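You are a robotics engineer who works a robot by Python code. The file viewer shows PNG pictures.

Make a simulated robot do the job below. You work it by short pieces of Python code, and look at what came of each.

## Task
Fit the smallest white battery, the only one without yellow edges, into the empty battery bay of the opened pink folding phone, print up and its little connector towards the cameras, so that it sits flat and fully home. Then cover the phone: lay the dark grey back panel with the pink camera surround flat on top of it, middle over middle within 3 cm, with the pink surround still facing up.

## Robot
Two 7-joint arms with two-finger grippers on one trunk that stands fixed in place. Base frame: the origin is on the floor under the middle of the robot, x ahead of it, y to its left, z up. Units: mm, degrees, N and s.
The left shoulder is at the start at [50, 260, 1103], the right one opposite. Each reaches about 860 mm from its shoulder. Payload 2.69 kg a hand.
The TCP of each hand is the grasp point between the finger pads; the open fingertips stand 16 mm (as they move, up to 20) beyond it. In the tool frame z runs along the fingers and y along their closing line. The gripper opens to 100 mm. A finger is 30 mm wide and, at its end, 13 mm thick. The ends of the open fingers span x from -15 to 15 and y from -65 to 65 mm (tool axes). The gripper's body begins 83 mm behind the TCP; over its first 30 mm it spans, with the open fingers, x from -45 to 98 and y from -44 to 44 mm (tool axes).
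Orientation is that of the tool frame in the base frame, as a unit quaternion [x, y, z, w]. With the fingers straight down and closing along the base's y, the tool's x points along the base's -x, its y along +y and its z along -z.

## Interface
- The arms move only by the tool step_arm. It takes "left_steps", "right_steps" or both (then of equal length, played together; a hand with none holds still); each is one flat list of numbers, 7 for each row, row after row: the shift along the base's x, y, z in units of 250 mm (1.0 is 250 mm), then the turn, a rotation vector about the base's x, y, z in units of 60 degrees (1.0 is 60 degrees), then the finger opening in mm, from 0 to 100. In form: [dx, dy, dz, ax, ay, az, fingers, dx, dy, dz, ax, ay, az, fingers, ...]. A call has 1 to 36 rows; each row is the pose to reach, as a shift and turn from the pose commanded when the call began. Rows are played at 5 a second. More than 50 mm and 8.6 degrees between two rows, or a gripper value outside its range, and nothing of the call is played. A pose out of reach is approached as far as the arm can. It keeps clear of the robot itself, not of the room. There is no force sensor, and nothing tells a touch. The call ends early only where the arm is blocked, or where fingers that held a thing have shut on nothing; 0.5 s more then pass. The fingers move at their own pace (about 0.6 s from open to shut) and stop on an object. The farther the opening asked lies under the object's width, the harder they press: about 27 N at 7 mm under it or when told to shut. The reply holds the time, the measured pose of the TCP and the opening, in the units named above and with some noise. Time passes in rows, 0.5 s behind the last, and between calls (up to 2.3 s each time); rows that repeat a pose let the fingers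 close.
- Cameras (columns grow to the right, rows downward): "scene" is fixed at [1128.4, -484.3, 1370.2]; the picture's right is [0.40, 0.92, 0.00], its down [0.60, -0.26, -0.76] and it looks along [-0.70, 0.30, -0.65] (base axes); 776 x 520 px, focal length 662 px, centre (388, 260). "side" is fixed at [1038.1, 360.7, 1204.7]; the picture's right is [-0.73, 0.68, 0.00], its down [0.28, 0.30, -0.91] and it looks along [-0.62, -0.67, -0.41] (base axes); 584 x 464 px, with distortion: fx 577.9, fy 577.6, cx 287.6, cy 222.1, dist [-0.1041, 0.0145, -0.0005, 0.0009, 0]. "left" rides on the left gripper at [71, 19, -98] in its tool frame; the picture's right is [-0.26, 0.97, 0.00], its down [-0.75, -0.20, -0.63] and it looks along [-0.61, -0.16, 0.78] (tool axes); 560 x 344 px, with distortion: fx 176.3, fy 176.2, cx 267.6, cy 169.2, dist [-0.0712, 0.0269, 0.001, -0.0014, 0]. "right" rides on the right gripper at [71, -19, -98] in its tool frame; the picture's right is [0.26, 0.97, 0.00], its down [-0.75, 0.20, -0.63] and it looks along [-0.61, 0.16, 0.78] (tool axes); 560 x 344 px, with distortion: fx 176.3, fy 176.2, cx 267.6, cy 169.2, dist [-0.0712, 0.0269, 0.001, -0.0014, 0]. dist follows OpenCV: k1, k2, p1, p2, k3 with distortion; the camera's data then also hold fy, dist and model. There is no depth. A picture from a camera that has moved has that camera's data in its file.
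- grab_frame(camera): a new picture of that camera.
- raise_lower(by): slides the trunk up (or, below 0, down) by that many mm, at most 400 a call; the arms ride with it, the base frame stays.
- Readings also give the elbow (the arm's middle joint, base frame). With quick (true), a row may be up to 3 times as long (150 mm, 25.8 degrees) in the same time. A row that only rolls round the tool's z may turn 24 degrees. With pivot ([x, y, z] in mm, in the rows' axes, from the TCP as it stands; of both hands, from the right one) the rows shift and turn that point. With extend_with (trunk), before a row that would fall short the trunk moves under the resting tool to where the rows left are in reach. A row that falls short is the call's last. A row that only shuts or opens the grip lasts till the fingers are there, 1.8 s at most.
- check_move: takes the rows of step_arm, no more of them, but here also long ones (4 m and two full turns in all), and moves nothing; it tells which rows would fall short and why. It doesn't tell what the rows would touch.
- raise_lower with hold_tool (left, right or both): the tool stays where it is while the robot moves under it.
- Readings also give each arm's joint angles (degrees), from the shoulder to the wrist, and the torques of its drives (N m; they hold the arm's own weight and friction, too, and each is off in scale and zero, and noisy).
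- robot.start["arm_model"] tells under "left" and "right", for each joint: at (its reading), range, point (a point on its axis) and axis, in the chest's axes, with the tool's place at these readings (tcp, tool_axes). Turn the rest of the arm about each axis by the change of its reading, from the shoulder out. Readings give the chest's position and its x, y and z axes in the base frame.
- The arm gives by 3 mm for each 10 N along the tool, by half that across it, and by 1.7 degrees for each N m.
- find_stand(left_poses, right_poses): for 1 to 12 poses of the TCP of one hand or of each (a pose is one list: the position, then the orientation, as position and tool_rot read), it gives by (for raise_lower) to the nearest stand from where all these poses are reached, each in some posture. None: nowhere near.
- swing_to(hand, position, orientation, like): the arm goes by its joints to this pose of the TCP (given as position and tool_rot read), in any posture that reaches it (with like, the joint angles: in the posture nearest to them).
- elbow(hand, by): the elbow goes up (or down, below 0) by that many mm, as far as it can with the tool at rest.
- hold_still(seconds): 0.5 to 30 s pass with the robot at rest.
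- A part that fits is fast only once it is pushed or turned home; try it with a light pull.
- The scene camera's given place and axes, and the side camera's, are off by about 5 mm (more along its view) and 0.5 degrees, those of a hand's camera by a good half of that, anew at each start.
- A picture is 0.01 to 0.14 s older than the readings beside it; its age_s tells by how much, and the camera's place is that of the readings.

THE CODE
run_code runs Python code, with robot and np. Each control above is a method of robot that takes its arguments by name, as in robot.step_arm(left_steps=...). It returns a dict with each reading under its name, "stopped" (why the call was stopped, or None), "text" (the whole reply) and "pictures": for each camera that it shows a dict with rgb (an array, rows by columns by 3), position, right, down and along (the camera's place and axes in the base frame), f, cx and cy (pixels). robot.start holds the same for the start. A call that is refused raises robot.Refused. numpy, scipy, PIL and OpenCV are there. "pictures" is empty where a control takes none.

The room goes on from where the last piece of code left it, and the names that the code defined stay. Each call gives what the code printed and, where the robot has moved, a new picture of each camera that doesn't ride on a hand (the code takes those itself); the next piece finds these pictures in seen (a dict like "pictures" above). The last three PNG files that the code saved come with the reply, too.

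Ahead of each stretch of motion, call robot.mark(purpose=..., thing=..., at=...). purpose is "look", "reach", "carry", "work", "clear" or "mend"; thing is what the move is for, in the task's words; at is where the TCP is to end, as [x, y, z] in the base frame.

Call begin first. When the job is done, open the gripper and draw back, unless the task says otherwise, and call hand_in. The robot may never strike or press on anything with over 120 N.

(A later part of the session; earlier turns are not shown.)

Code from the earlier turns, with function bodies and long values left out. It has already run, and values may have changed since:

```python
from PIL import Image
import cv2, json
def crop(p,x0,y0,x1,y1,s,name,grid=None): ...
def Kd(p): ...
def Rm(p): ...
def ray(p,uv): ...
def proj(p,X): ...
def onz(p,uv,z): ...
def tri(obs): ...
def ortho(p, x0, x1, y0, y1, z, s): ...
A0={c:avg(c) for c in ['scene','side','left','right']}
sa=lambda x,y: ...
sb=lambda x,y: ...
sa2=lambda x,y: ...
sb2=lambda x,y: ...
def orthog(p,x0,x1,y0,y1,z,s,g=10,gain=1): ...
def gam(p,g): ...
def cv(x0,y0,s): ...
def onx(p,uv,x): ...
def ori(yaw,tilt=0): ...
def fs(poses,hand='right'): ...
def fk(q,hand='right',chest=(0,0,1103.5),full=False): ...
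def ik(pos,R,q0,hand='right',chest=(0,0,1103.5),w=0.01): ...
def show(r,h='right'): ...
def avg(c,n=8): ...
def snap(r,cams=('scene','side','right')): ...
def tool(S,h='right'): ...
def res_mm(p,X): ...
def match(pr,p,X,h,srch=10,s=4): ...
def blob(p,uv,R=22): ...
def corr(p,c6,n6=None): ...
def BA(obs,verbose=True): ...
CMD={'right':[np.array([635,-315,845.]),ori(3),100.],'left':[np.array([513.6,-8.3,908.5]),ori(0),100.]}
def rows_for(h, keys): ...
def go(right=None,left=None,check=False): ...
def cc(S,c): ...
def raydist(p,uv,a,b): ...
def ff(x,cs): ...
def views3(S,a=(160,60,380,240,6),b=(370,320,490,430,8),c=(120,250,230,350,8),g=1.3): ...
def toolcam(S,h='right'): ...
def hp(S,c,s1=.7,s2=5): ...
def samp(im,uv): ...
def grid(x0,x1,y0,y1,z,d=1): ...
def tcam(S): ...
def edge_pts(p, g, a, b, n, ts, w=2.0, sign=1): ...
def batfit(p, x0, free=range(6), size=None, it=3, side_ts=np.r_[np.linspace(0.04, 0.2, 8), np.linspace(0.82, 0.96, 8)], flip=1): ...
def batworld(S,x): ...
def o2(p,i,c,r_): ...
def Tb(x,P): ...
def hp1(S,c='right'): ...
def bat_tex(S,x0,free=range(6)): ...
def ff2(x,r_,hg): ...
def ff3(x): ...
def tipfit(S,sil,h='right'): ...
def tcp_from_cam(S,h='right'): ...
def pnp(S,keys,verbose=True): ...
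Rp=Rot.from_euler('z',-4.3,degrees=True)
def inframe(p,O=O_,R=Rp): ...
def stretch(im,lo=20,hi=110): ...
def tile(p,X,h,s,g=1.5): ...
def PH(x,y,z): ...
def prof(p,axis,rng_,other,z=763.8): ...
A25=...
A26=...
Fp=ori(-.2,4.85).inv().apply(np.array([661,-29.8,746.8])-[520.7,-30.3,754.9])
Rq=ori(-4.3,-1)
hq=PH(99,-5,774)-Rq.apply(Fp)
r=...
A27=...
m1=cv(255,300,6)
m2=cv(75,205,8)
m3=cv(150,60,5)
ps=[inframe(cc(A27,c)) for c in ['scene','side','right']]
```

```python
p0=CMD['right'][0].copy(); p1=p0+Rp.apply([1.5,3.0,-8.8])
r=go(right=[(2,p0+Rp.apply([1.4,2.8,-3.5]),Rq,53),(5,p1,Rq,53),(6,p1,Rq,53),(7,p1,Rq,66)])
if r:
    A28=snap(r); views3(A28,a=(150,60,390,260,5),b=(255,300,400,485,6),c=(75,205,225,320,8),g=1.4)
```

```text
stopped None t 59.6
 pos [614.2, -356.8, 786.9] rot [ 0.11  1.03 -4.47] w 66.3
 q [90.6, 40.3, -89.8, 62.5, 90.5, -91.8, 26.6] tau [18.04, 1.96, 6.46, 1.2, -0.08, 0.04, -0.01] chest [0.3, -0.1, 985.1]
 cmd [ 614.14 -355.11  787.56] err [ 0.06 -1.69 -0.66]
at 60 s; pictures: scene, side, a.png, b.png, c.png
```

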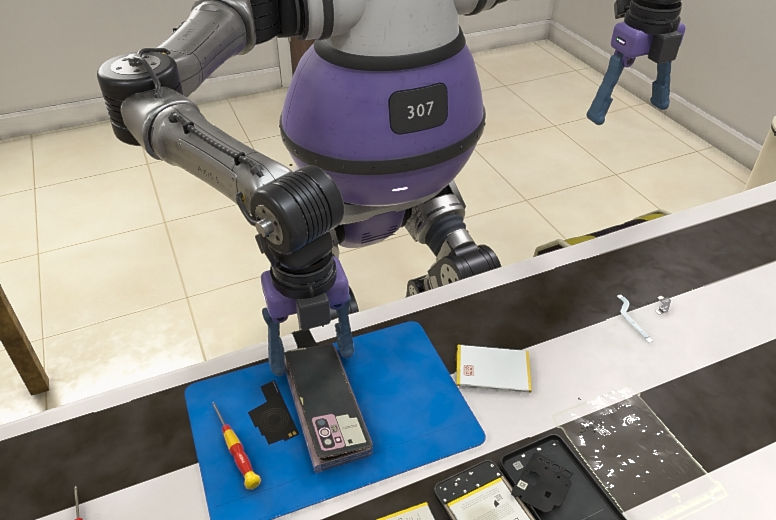

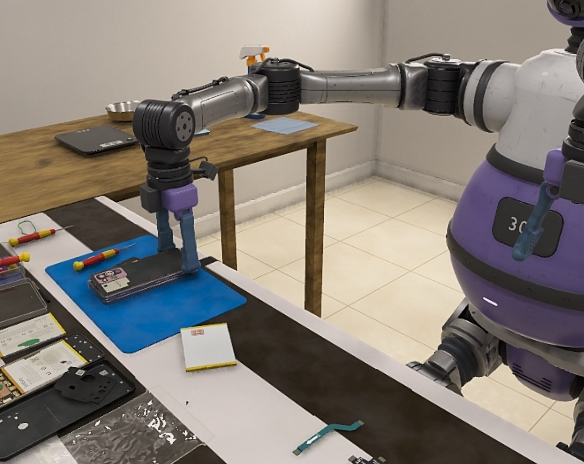

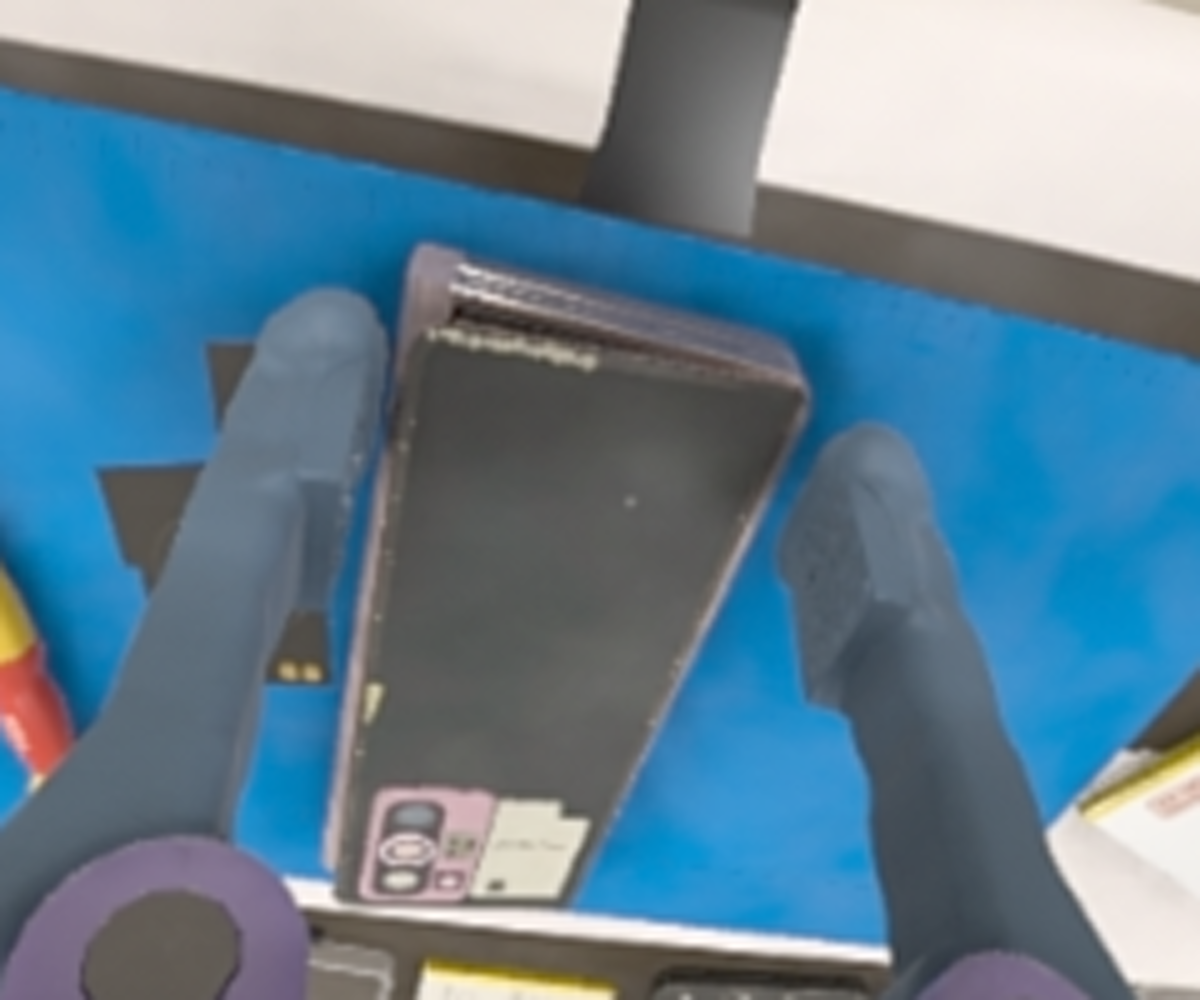

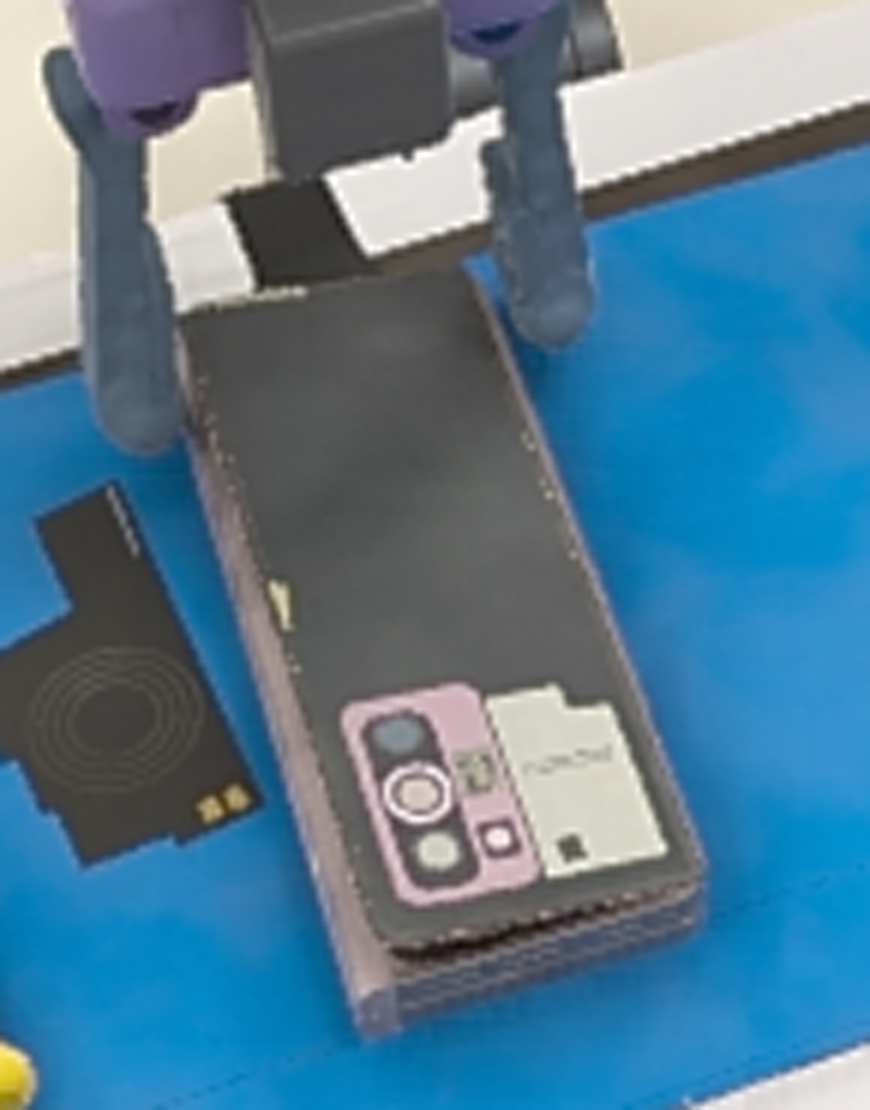

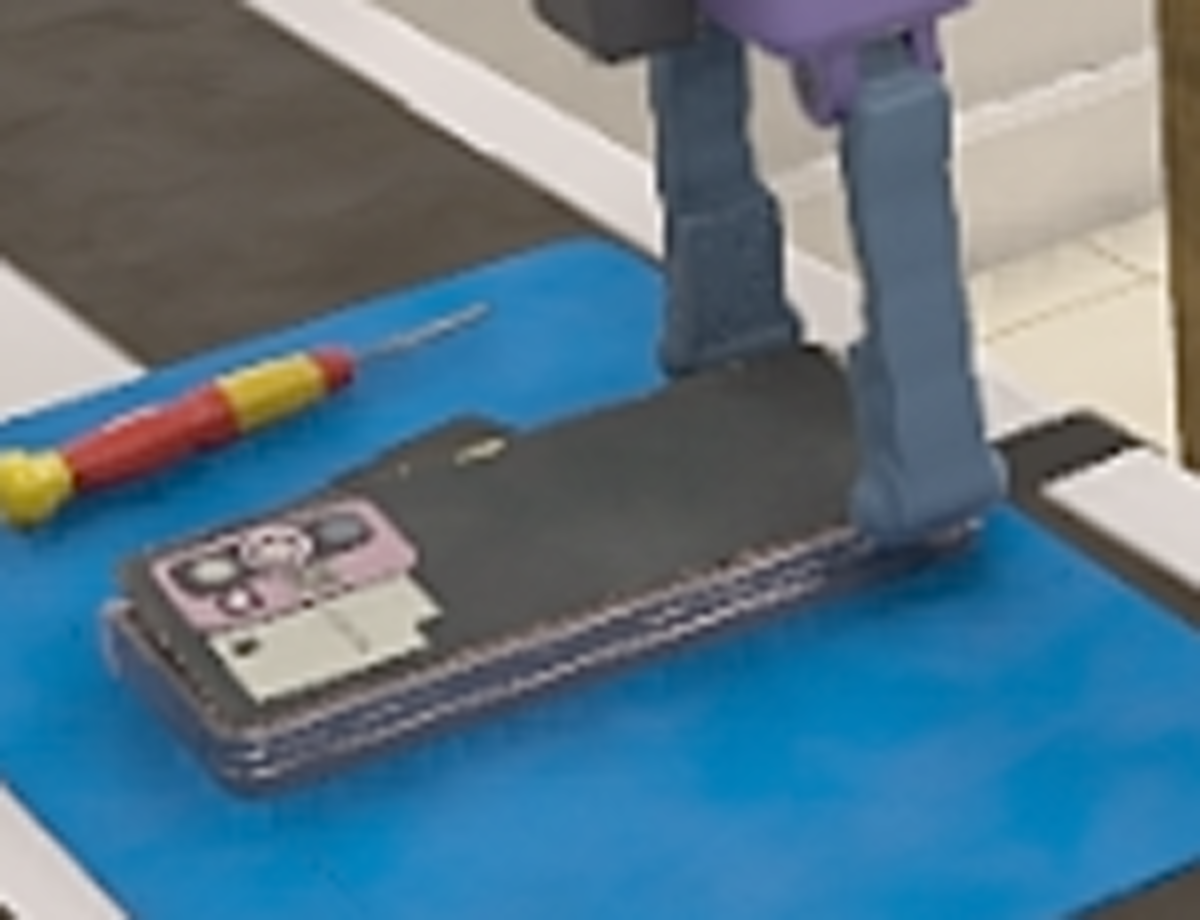

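```python
ps=[inframe(cc(A28,c)) for c in ['scene','side','right']]
PT={}
for n,a,b,c in [('qr',(572,849),(247,648),None),('beige corner',(668,853),(259,700),None),('lens1',(398,735),(339,530),None),('lens3',(437,851),(213,572),None),('flash',(496,837),(240,600),None),('far +y corner',(696,880),(238,735),None),('tape',(280,605),(479,452),None),('near +y',(463,262),None,(804,392)),('neartape',(262,297),None,(540,352))]:
    o=[(p,g(*u)) for p,g,u in zip(ps,[m1,m2,m3],[a,b,c]) if u]
    PT[n]=tri(o)[0]; print(n,*tri(o))
crop(gam(A28['scene'],1.8),300,425,385,480,14,'a.png')
crop(gam(A28['right'],1.8),220,100,325,155,12,'b.png')
```

```text
qr [ 87.16   4.8  768.02] [array([-0.1, -0.3]), array([-0.1,  0.2])]
beige corner [ 92.02  20.95 766.18] [array([-0.2, -0.5]), array([-0.3,  0.3])]
lens1 [ 57.69 -18.67 772.83] [array([0. , 0.1]), array([ 0.1, -0.1])]
lens3 [ 83.33 -18.44 772.67] [array([0. , 0.1]), array([ 0.1, -0.1])]
flash [ 82.74  -7.66 771.16] [array([-0. , -0.1]), array([-0.,  0.])]
far +y corner [ 97.58  24.48 763.06] [array([0., 0.]), array([ 0., -0.])]
tape [ 22.37 -31.88 772.45] [array([0. , 0.1]), array([ 0.1, -0.1])]
near +y [-55.34  25.14 765.52] [array([ 0.5, -0.3]), array([-0.9, -0.2])]
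neartape [-53.93 -16.37 771.46] [array([ 0.7, -0.2]), array([-1.2, -0.4])]
at 60 s; pictures: a.png, b.png
```

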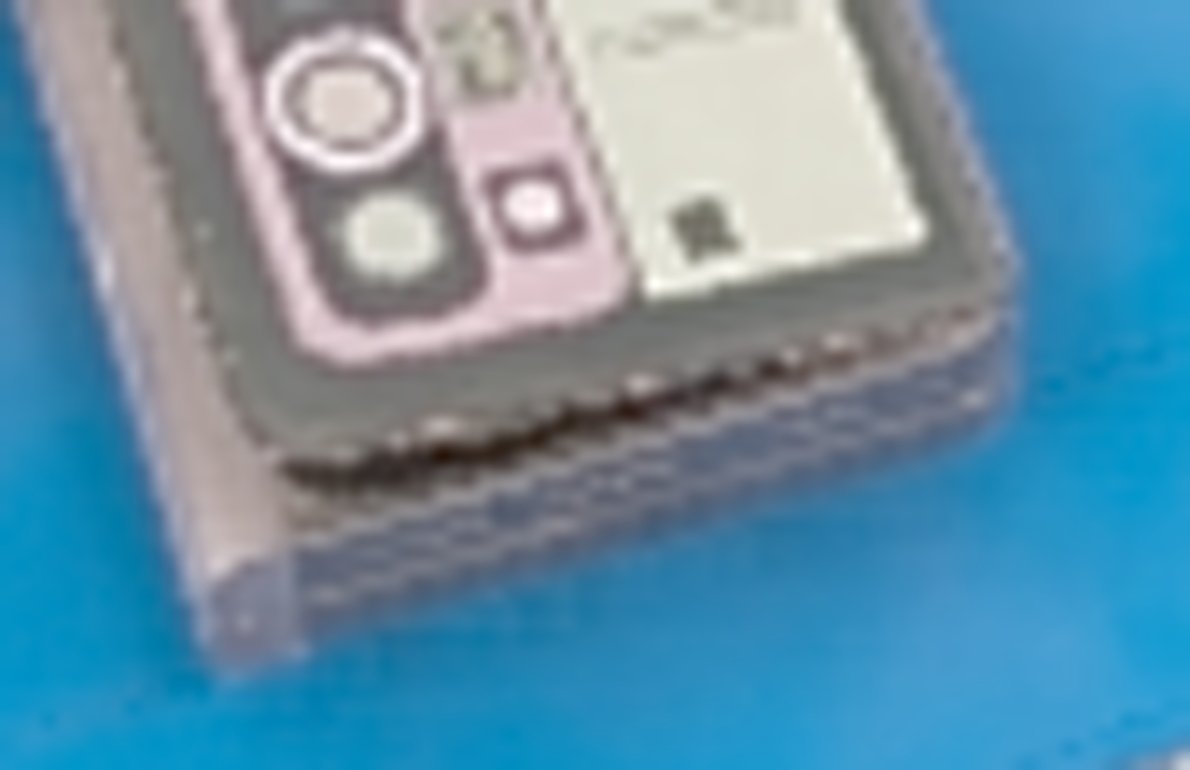

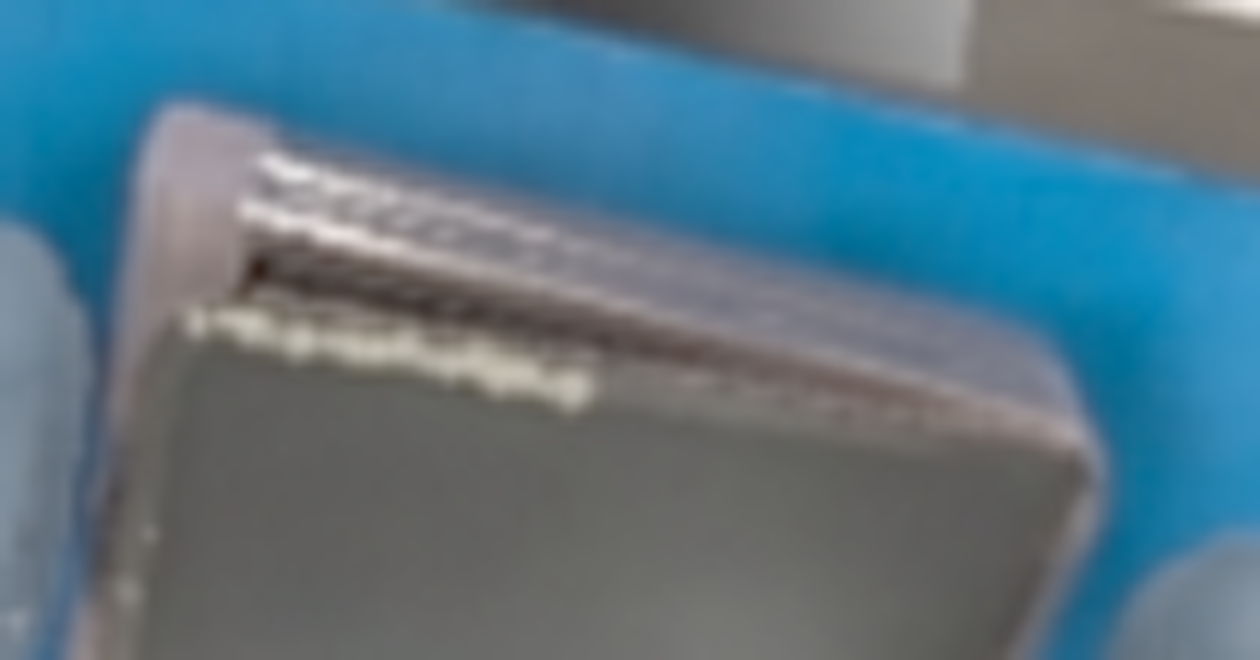

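```python
robot.mark(purpose='mend',thing='dark grey back panel',at=[float(v) for v in PH(-48,-12,788)])
p0=CMD['right'][0].copy(); Rn=ori(-4.3,3)
r=go(right=[(3,p0+[0,0,13],ori(-4.3,0),66),(4,PH(-40,-3.7,802),ori(-4.3,.8),66),(6,PH(-43,-4,802),Rn,24),(7,PH(-43,-4,799),Rn,24),(11,PH(-43,-4,785.5),Rn,24),(15,PH(-48,-12,785.3),Rn,24),(19,PH(-48,-12,803),Rn,24)])
if r:
    A29=snap(r); views3(A29,a=(150,60,390,260,5),b=(255,300,400,485,6),c=(75,205,225,320,8),g=1.4)
```

```text
stopped None t 63.9
 pos [603.3, -363.5, 801.4] rot [-0.11 -2.87 -4.47] w 24.5
 q [91.2, 45.4, -88.1, 70.6, 88.4, -90.3, 29.6] tau [17.95, 1.13, 7.18, 0.64, -0.09, 0.02, 0.0] chest [0.3, -0.1, 985.1]
 cmd [ 603.74 -363.37  803.  ] err [-0.44 -0.13 -1.6 ]
at 64 s; pictures: scene, side, a.png, b.png, c.png
```

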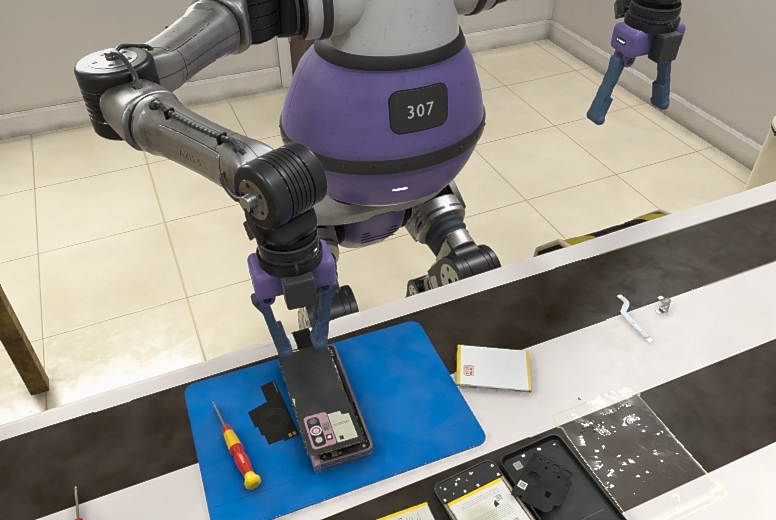

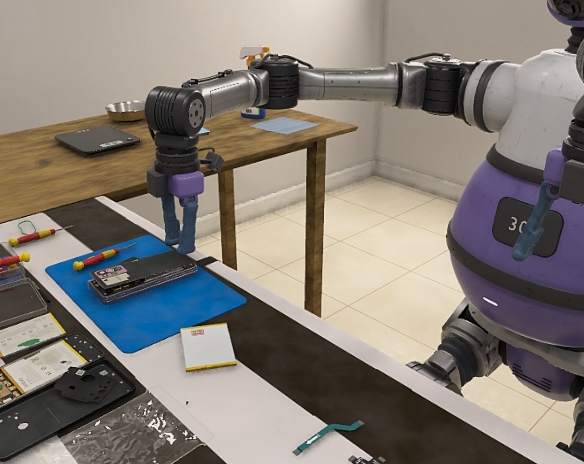

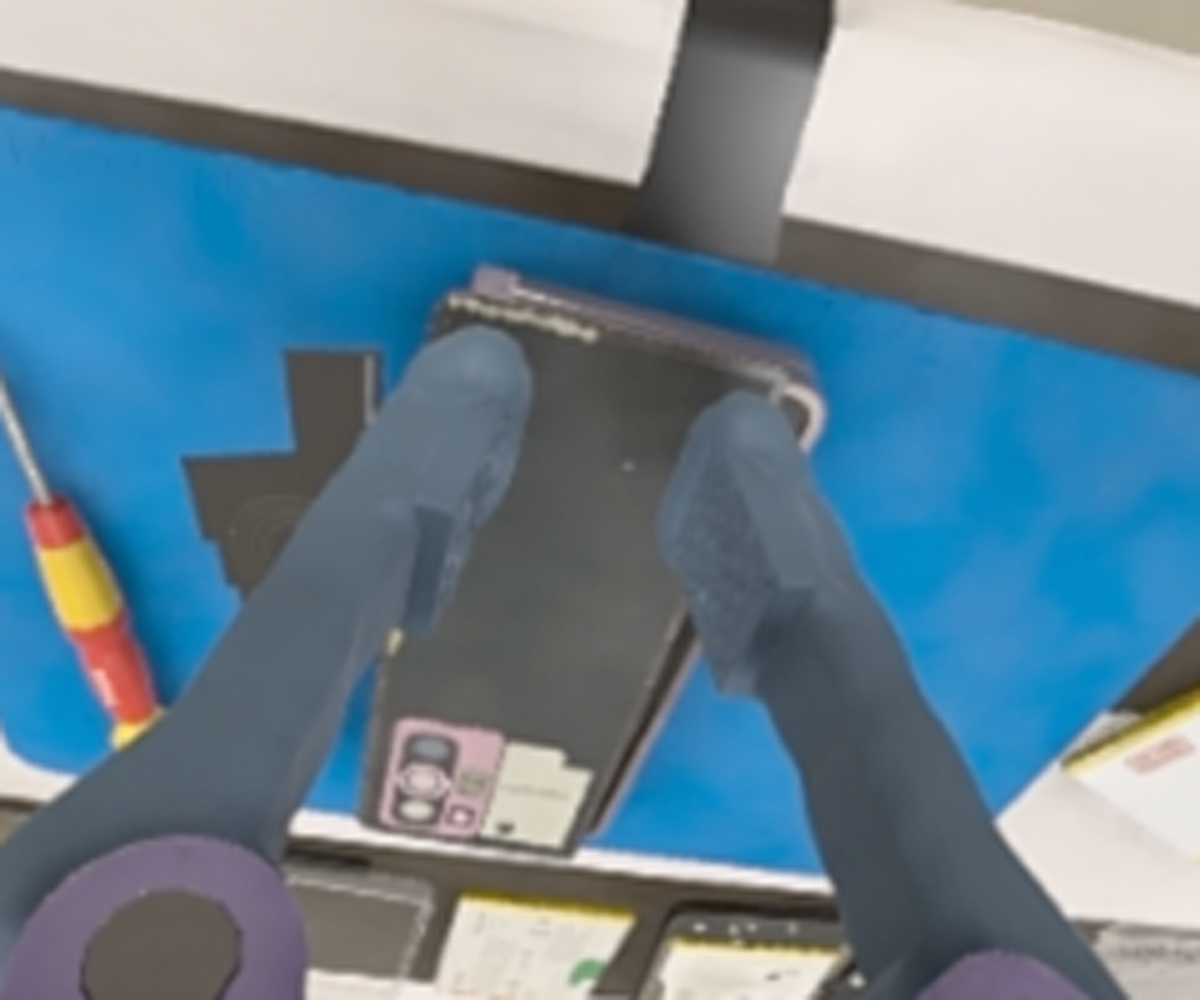

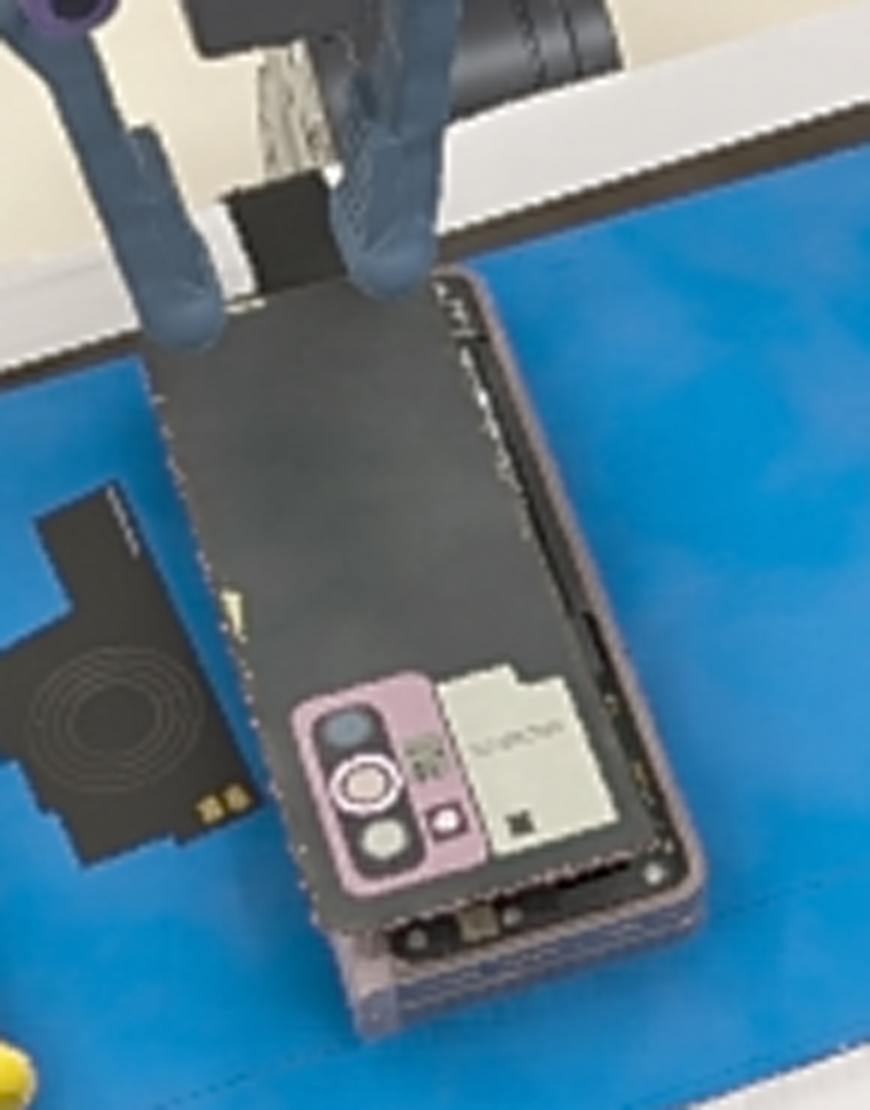

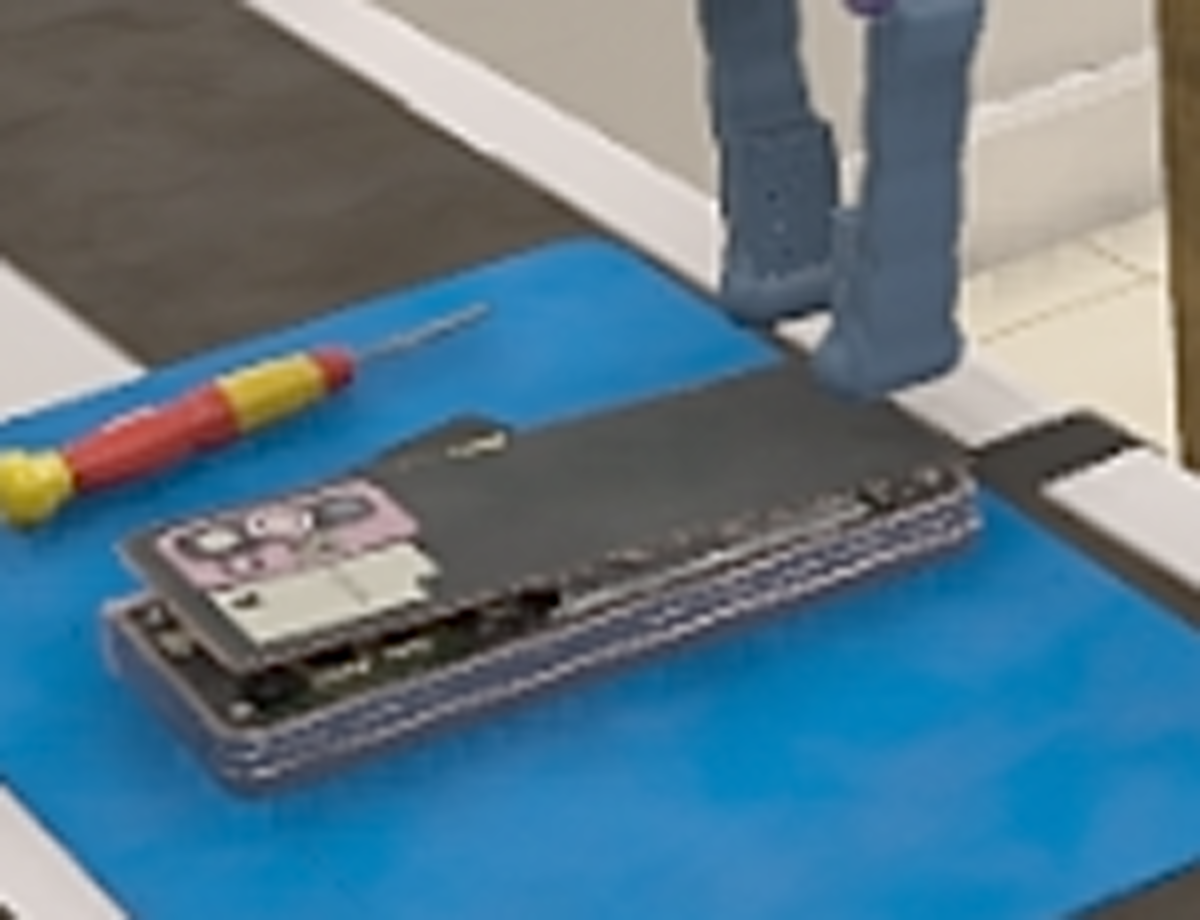

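```python
ps=[inframe(cc(A29,c)) for c in ['scene','side','right']]
for n,a,b,c in [('qr',(520,823),(247,602),None),('beige corner',(620,822),(255,644),None),('lens1',(346,726),(344,508),None),('lens3',(382,839),(215,537),None),('far +y corner',(649,848),(236,672),None),('tape',(232,613),(479,446),None),('near +y',(428,272),(964,458),(785,380))]:
    o=[(p,g(*u)) for p,g,u in zip(ps,[m1,m2,m3],[a,b,c]) if u]
    print(n,*tri(o))
a=gam(A26['side'],1.6); b=gam(A29['side'],1.6)
Image.fromarray(np.vstack([cv2.resize(x[250:292,125:200],None,fx=14,fy=14,interpolation=cv2.INTER_CUBIC) for x in (a,b)])).save('a.png')
```

```text
qr [ 82.82  -3.14 773.  ] [array([0. , 0.1]), array([ 0.1, -0.1])]
beige corner [ 88.35  13.5  773.47] [array([-0.1, -0.2]), array([-0.1,  0.1])]
lens1 [ 52.88 -27.   772.58] [array([0.1, 0.4]), array([ 0.2, -0.2])]
lens3 [ 79.13 -27.16 774.82] [array([0., 0.]), array([ 0., -0.])]
far +y corner [ 93.79  17.11 771.31] [array([-0. , -0.1]), array([-0.1,  0.1])]
tape [ 18.74 -40.41 769.07] [array([0.1, 0.2]), array([ 0.1, -0.1])]
near +y [-57.52  17.51 764.2 ] [array([-0.1, -1. ]), array([-0.5,  0.6]), array([-0.1, -0.1])]
at 64 s; pictures: a.png
```

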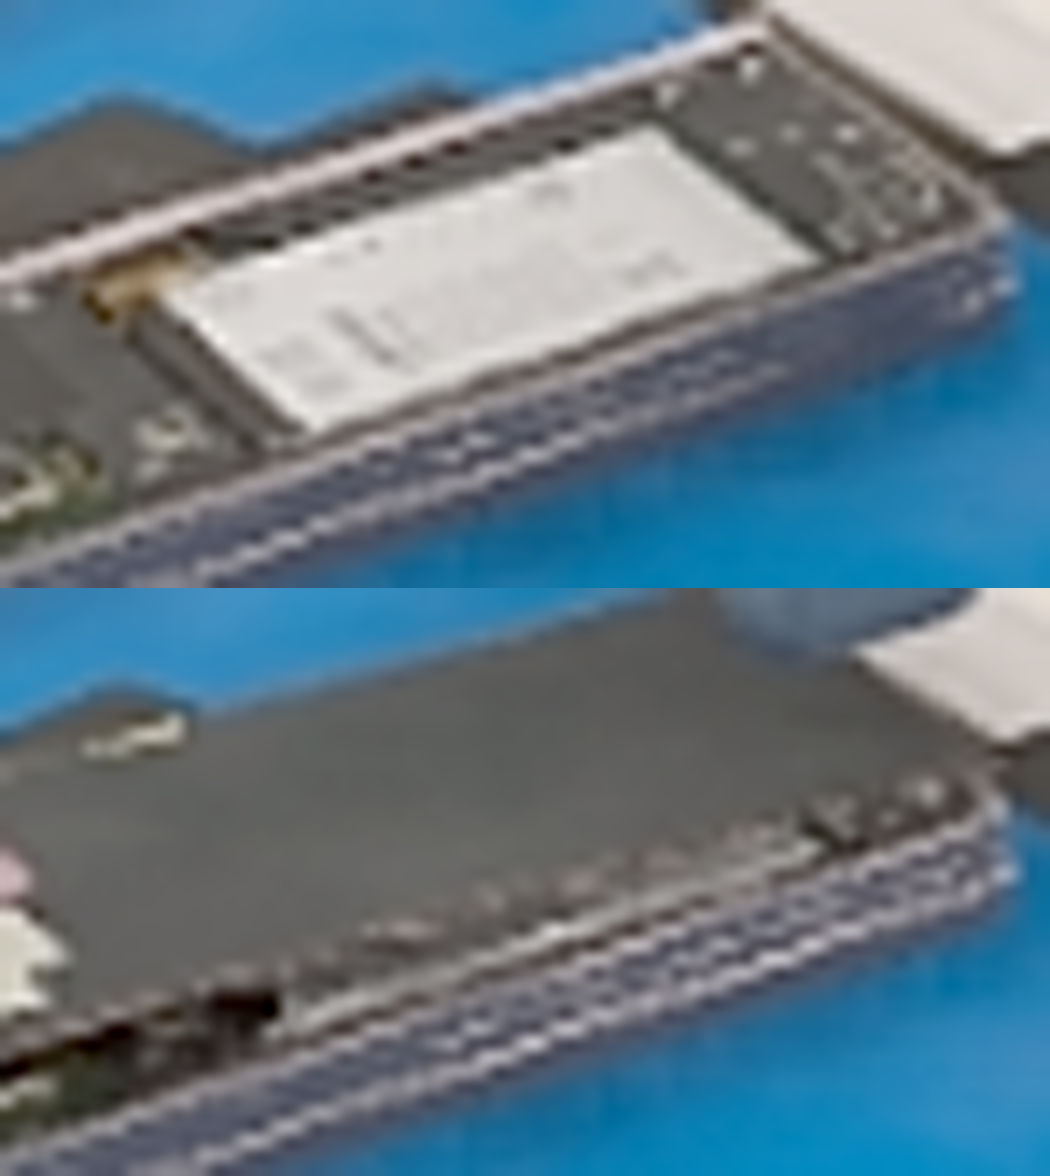

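```python
robot.mark(purpose='clear',thing='dark grey back panel',at=[525,-375,890])
r=go(right=[(2,(598,-364,824),ori(-4,3),45),(7,(525,-375,890),ori(-2,1),100)])
if r:
    A30=snap(r); views3(A30,a=(150,60,390,260,5),b=(255,300,400,485,6),c=(75,205,225,320,8),g=1.4)
    for c,box in [('scene',(370,475,280,380)),('side',(262,305,85,160))]:
        print(c,np.abs(A30[c]['f32']-A29[c]['f32'])[box[0]:box[1],box[2]:box[3]].mean())
    a=A0['scene']['f32'].mean(2); b=A30['scene']['f32'].mean(2); crop(np.dstack([a,b,b]).astype(np.uint8),0,230,776,520,2,'a.png')
```

```text
stopped None t 65.6
 pos [524.7, -375.3, 888.6] rot [-0.11 -1.15 -1.95] w 99.5
 q [99.3, 56.2, -84.8, 87.6, 94.0, -102.3, 34.0] tau [15.16, 0.07, 7.25, 0.42, -0.05, 0.09, -0.12] chest [0.3, 0.0, 985.5]
 cmd [ 525. -375.  890.] err [-0.3 -0.3 -1.4]
scene 1.9996932
side 1.1161757
at 66 s; pictures: scene, side, b.png, c.png, a.png
```

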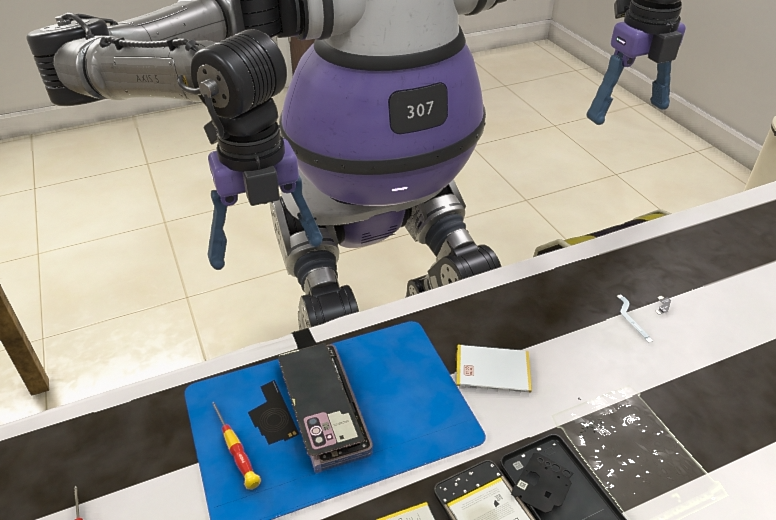

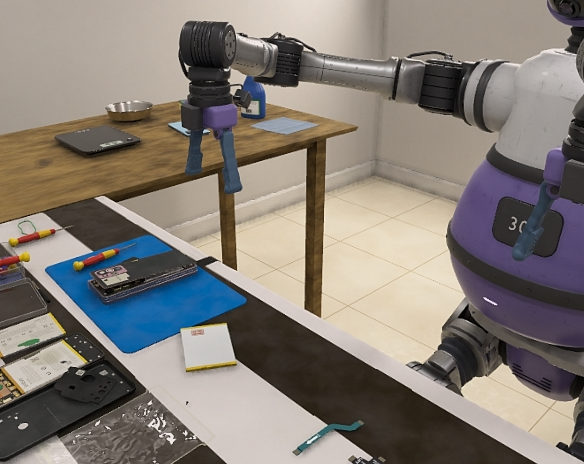

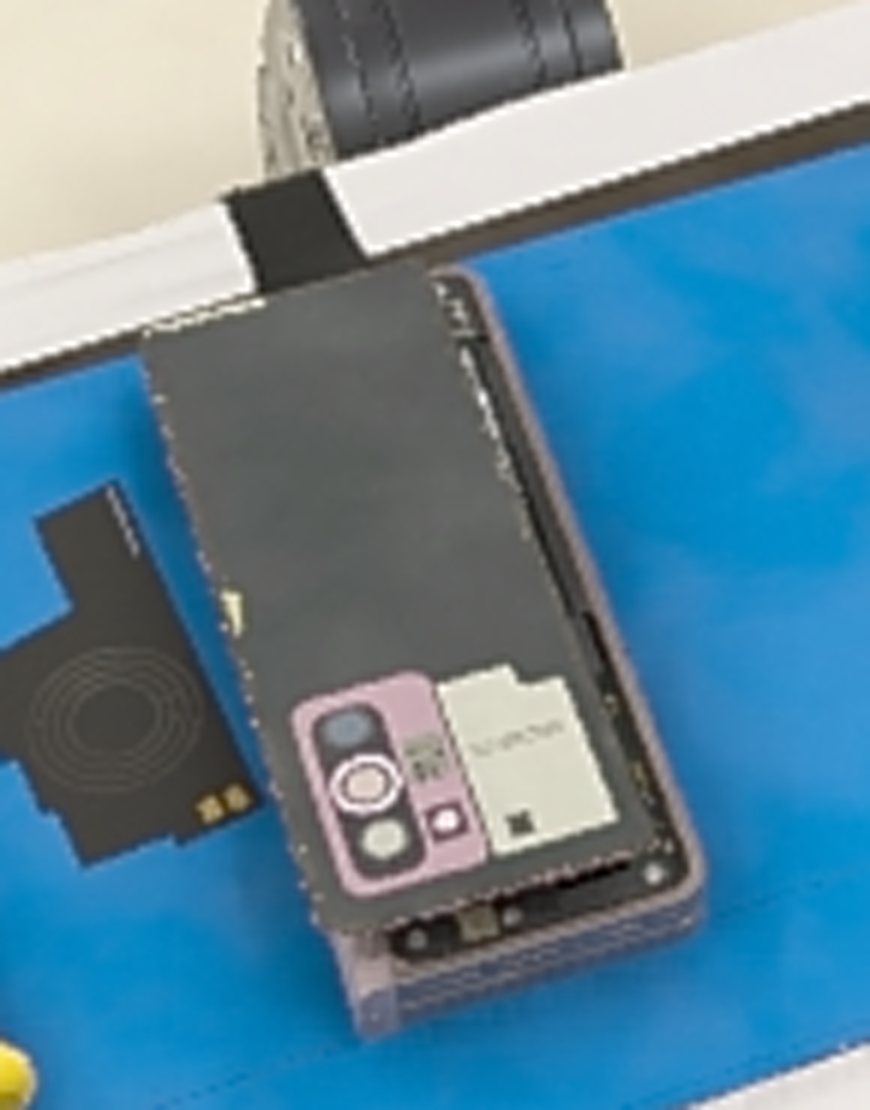

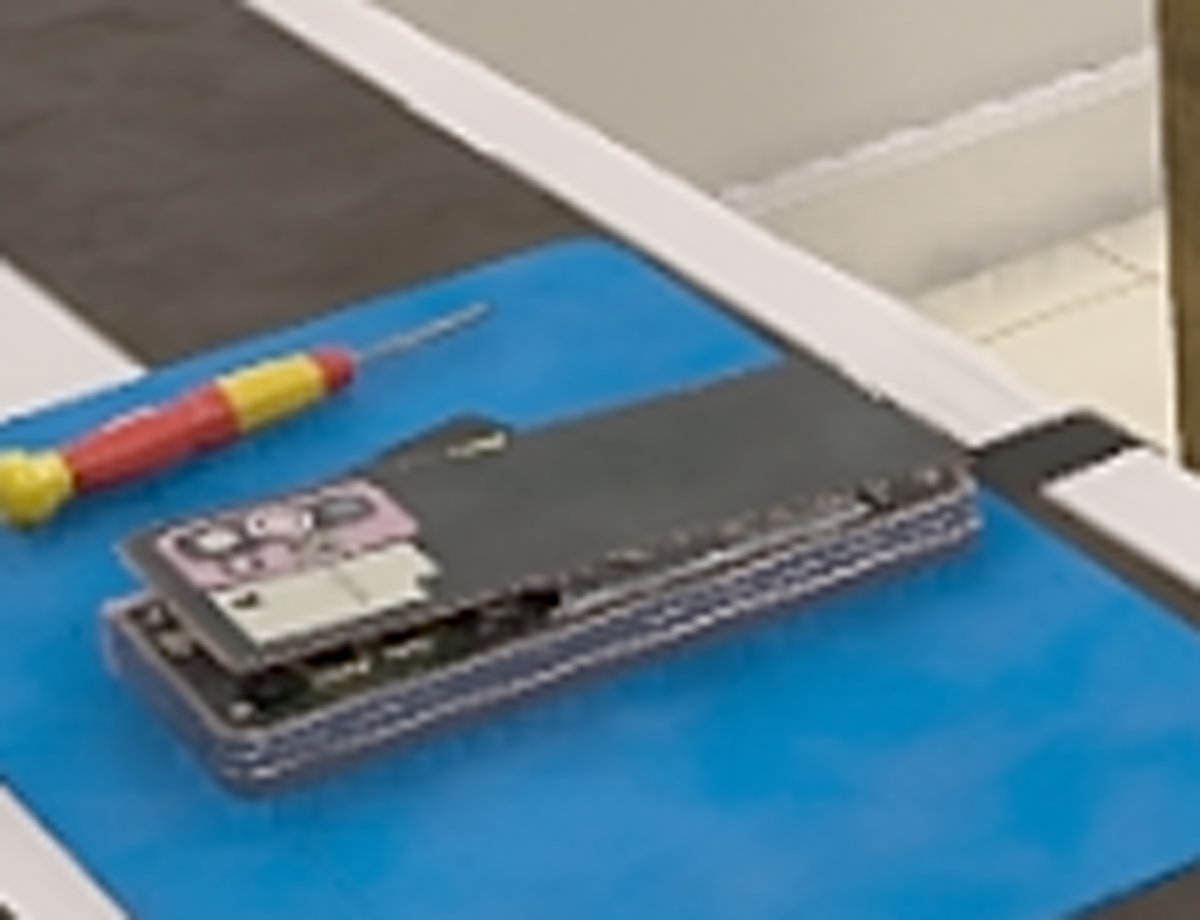

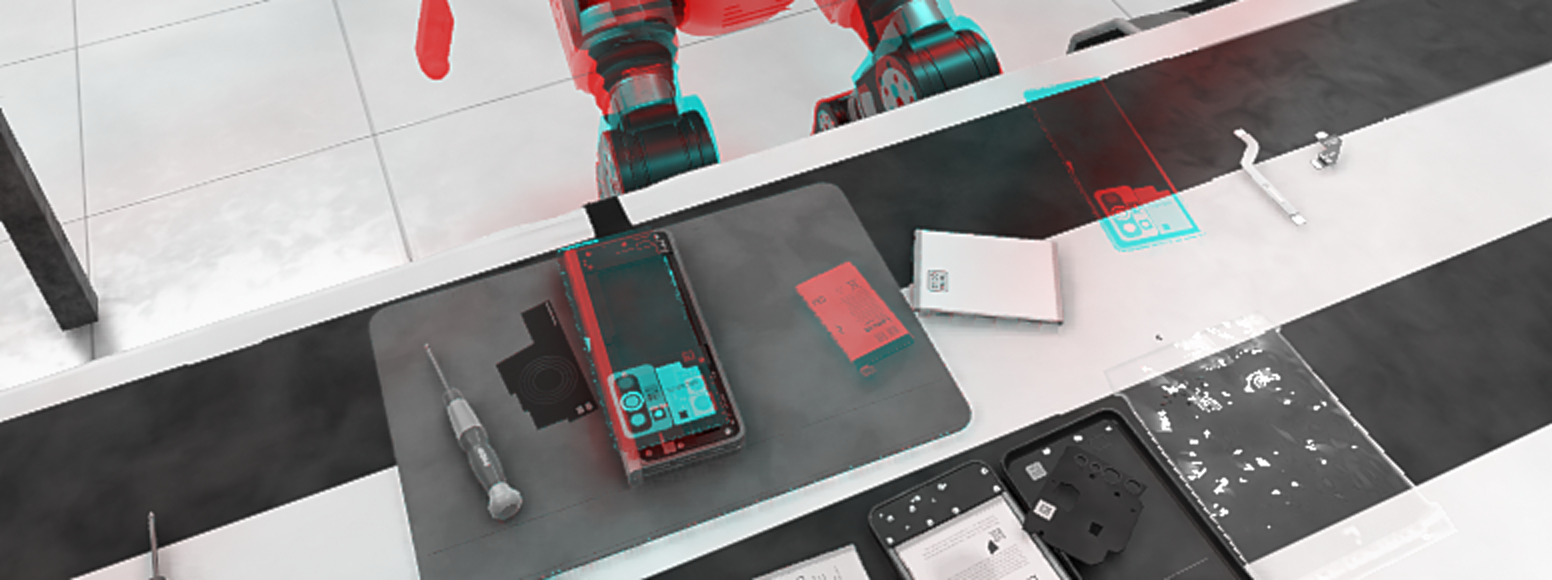

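Request:
hand_in()

```text
Handed in.
```

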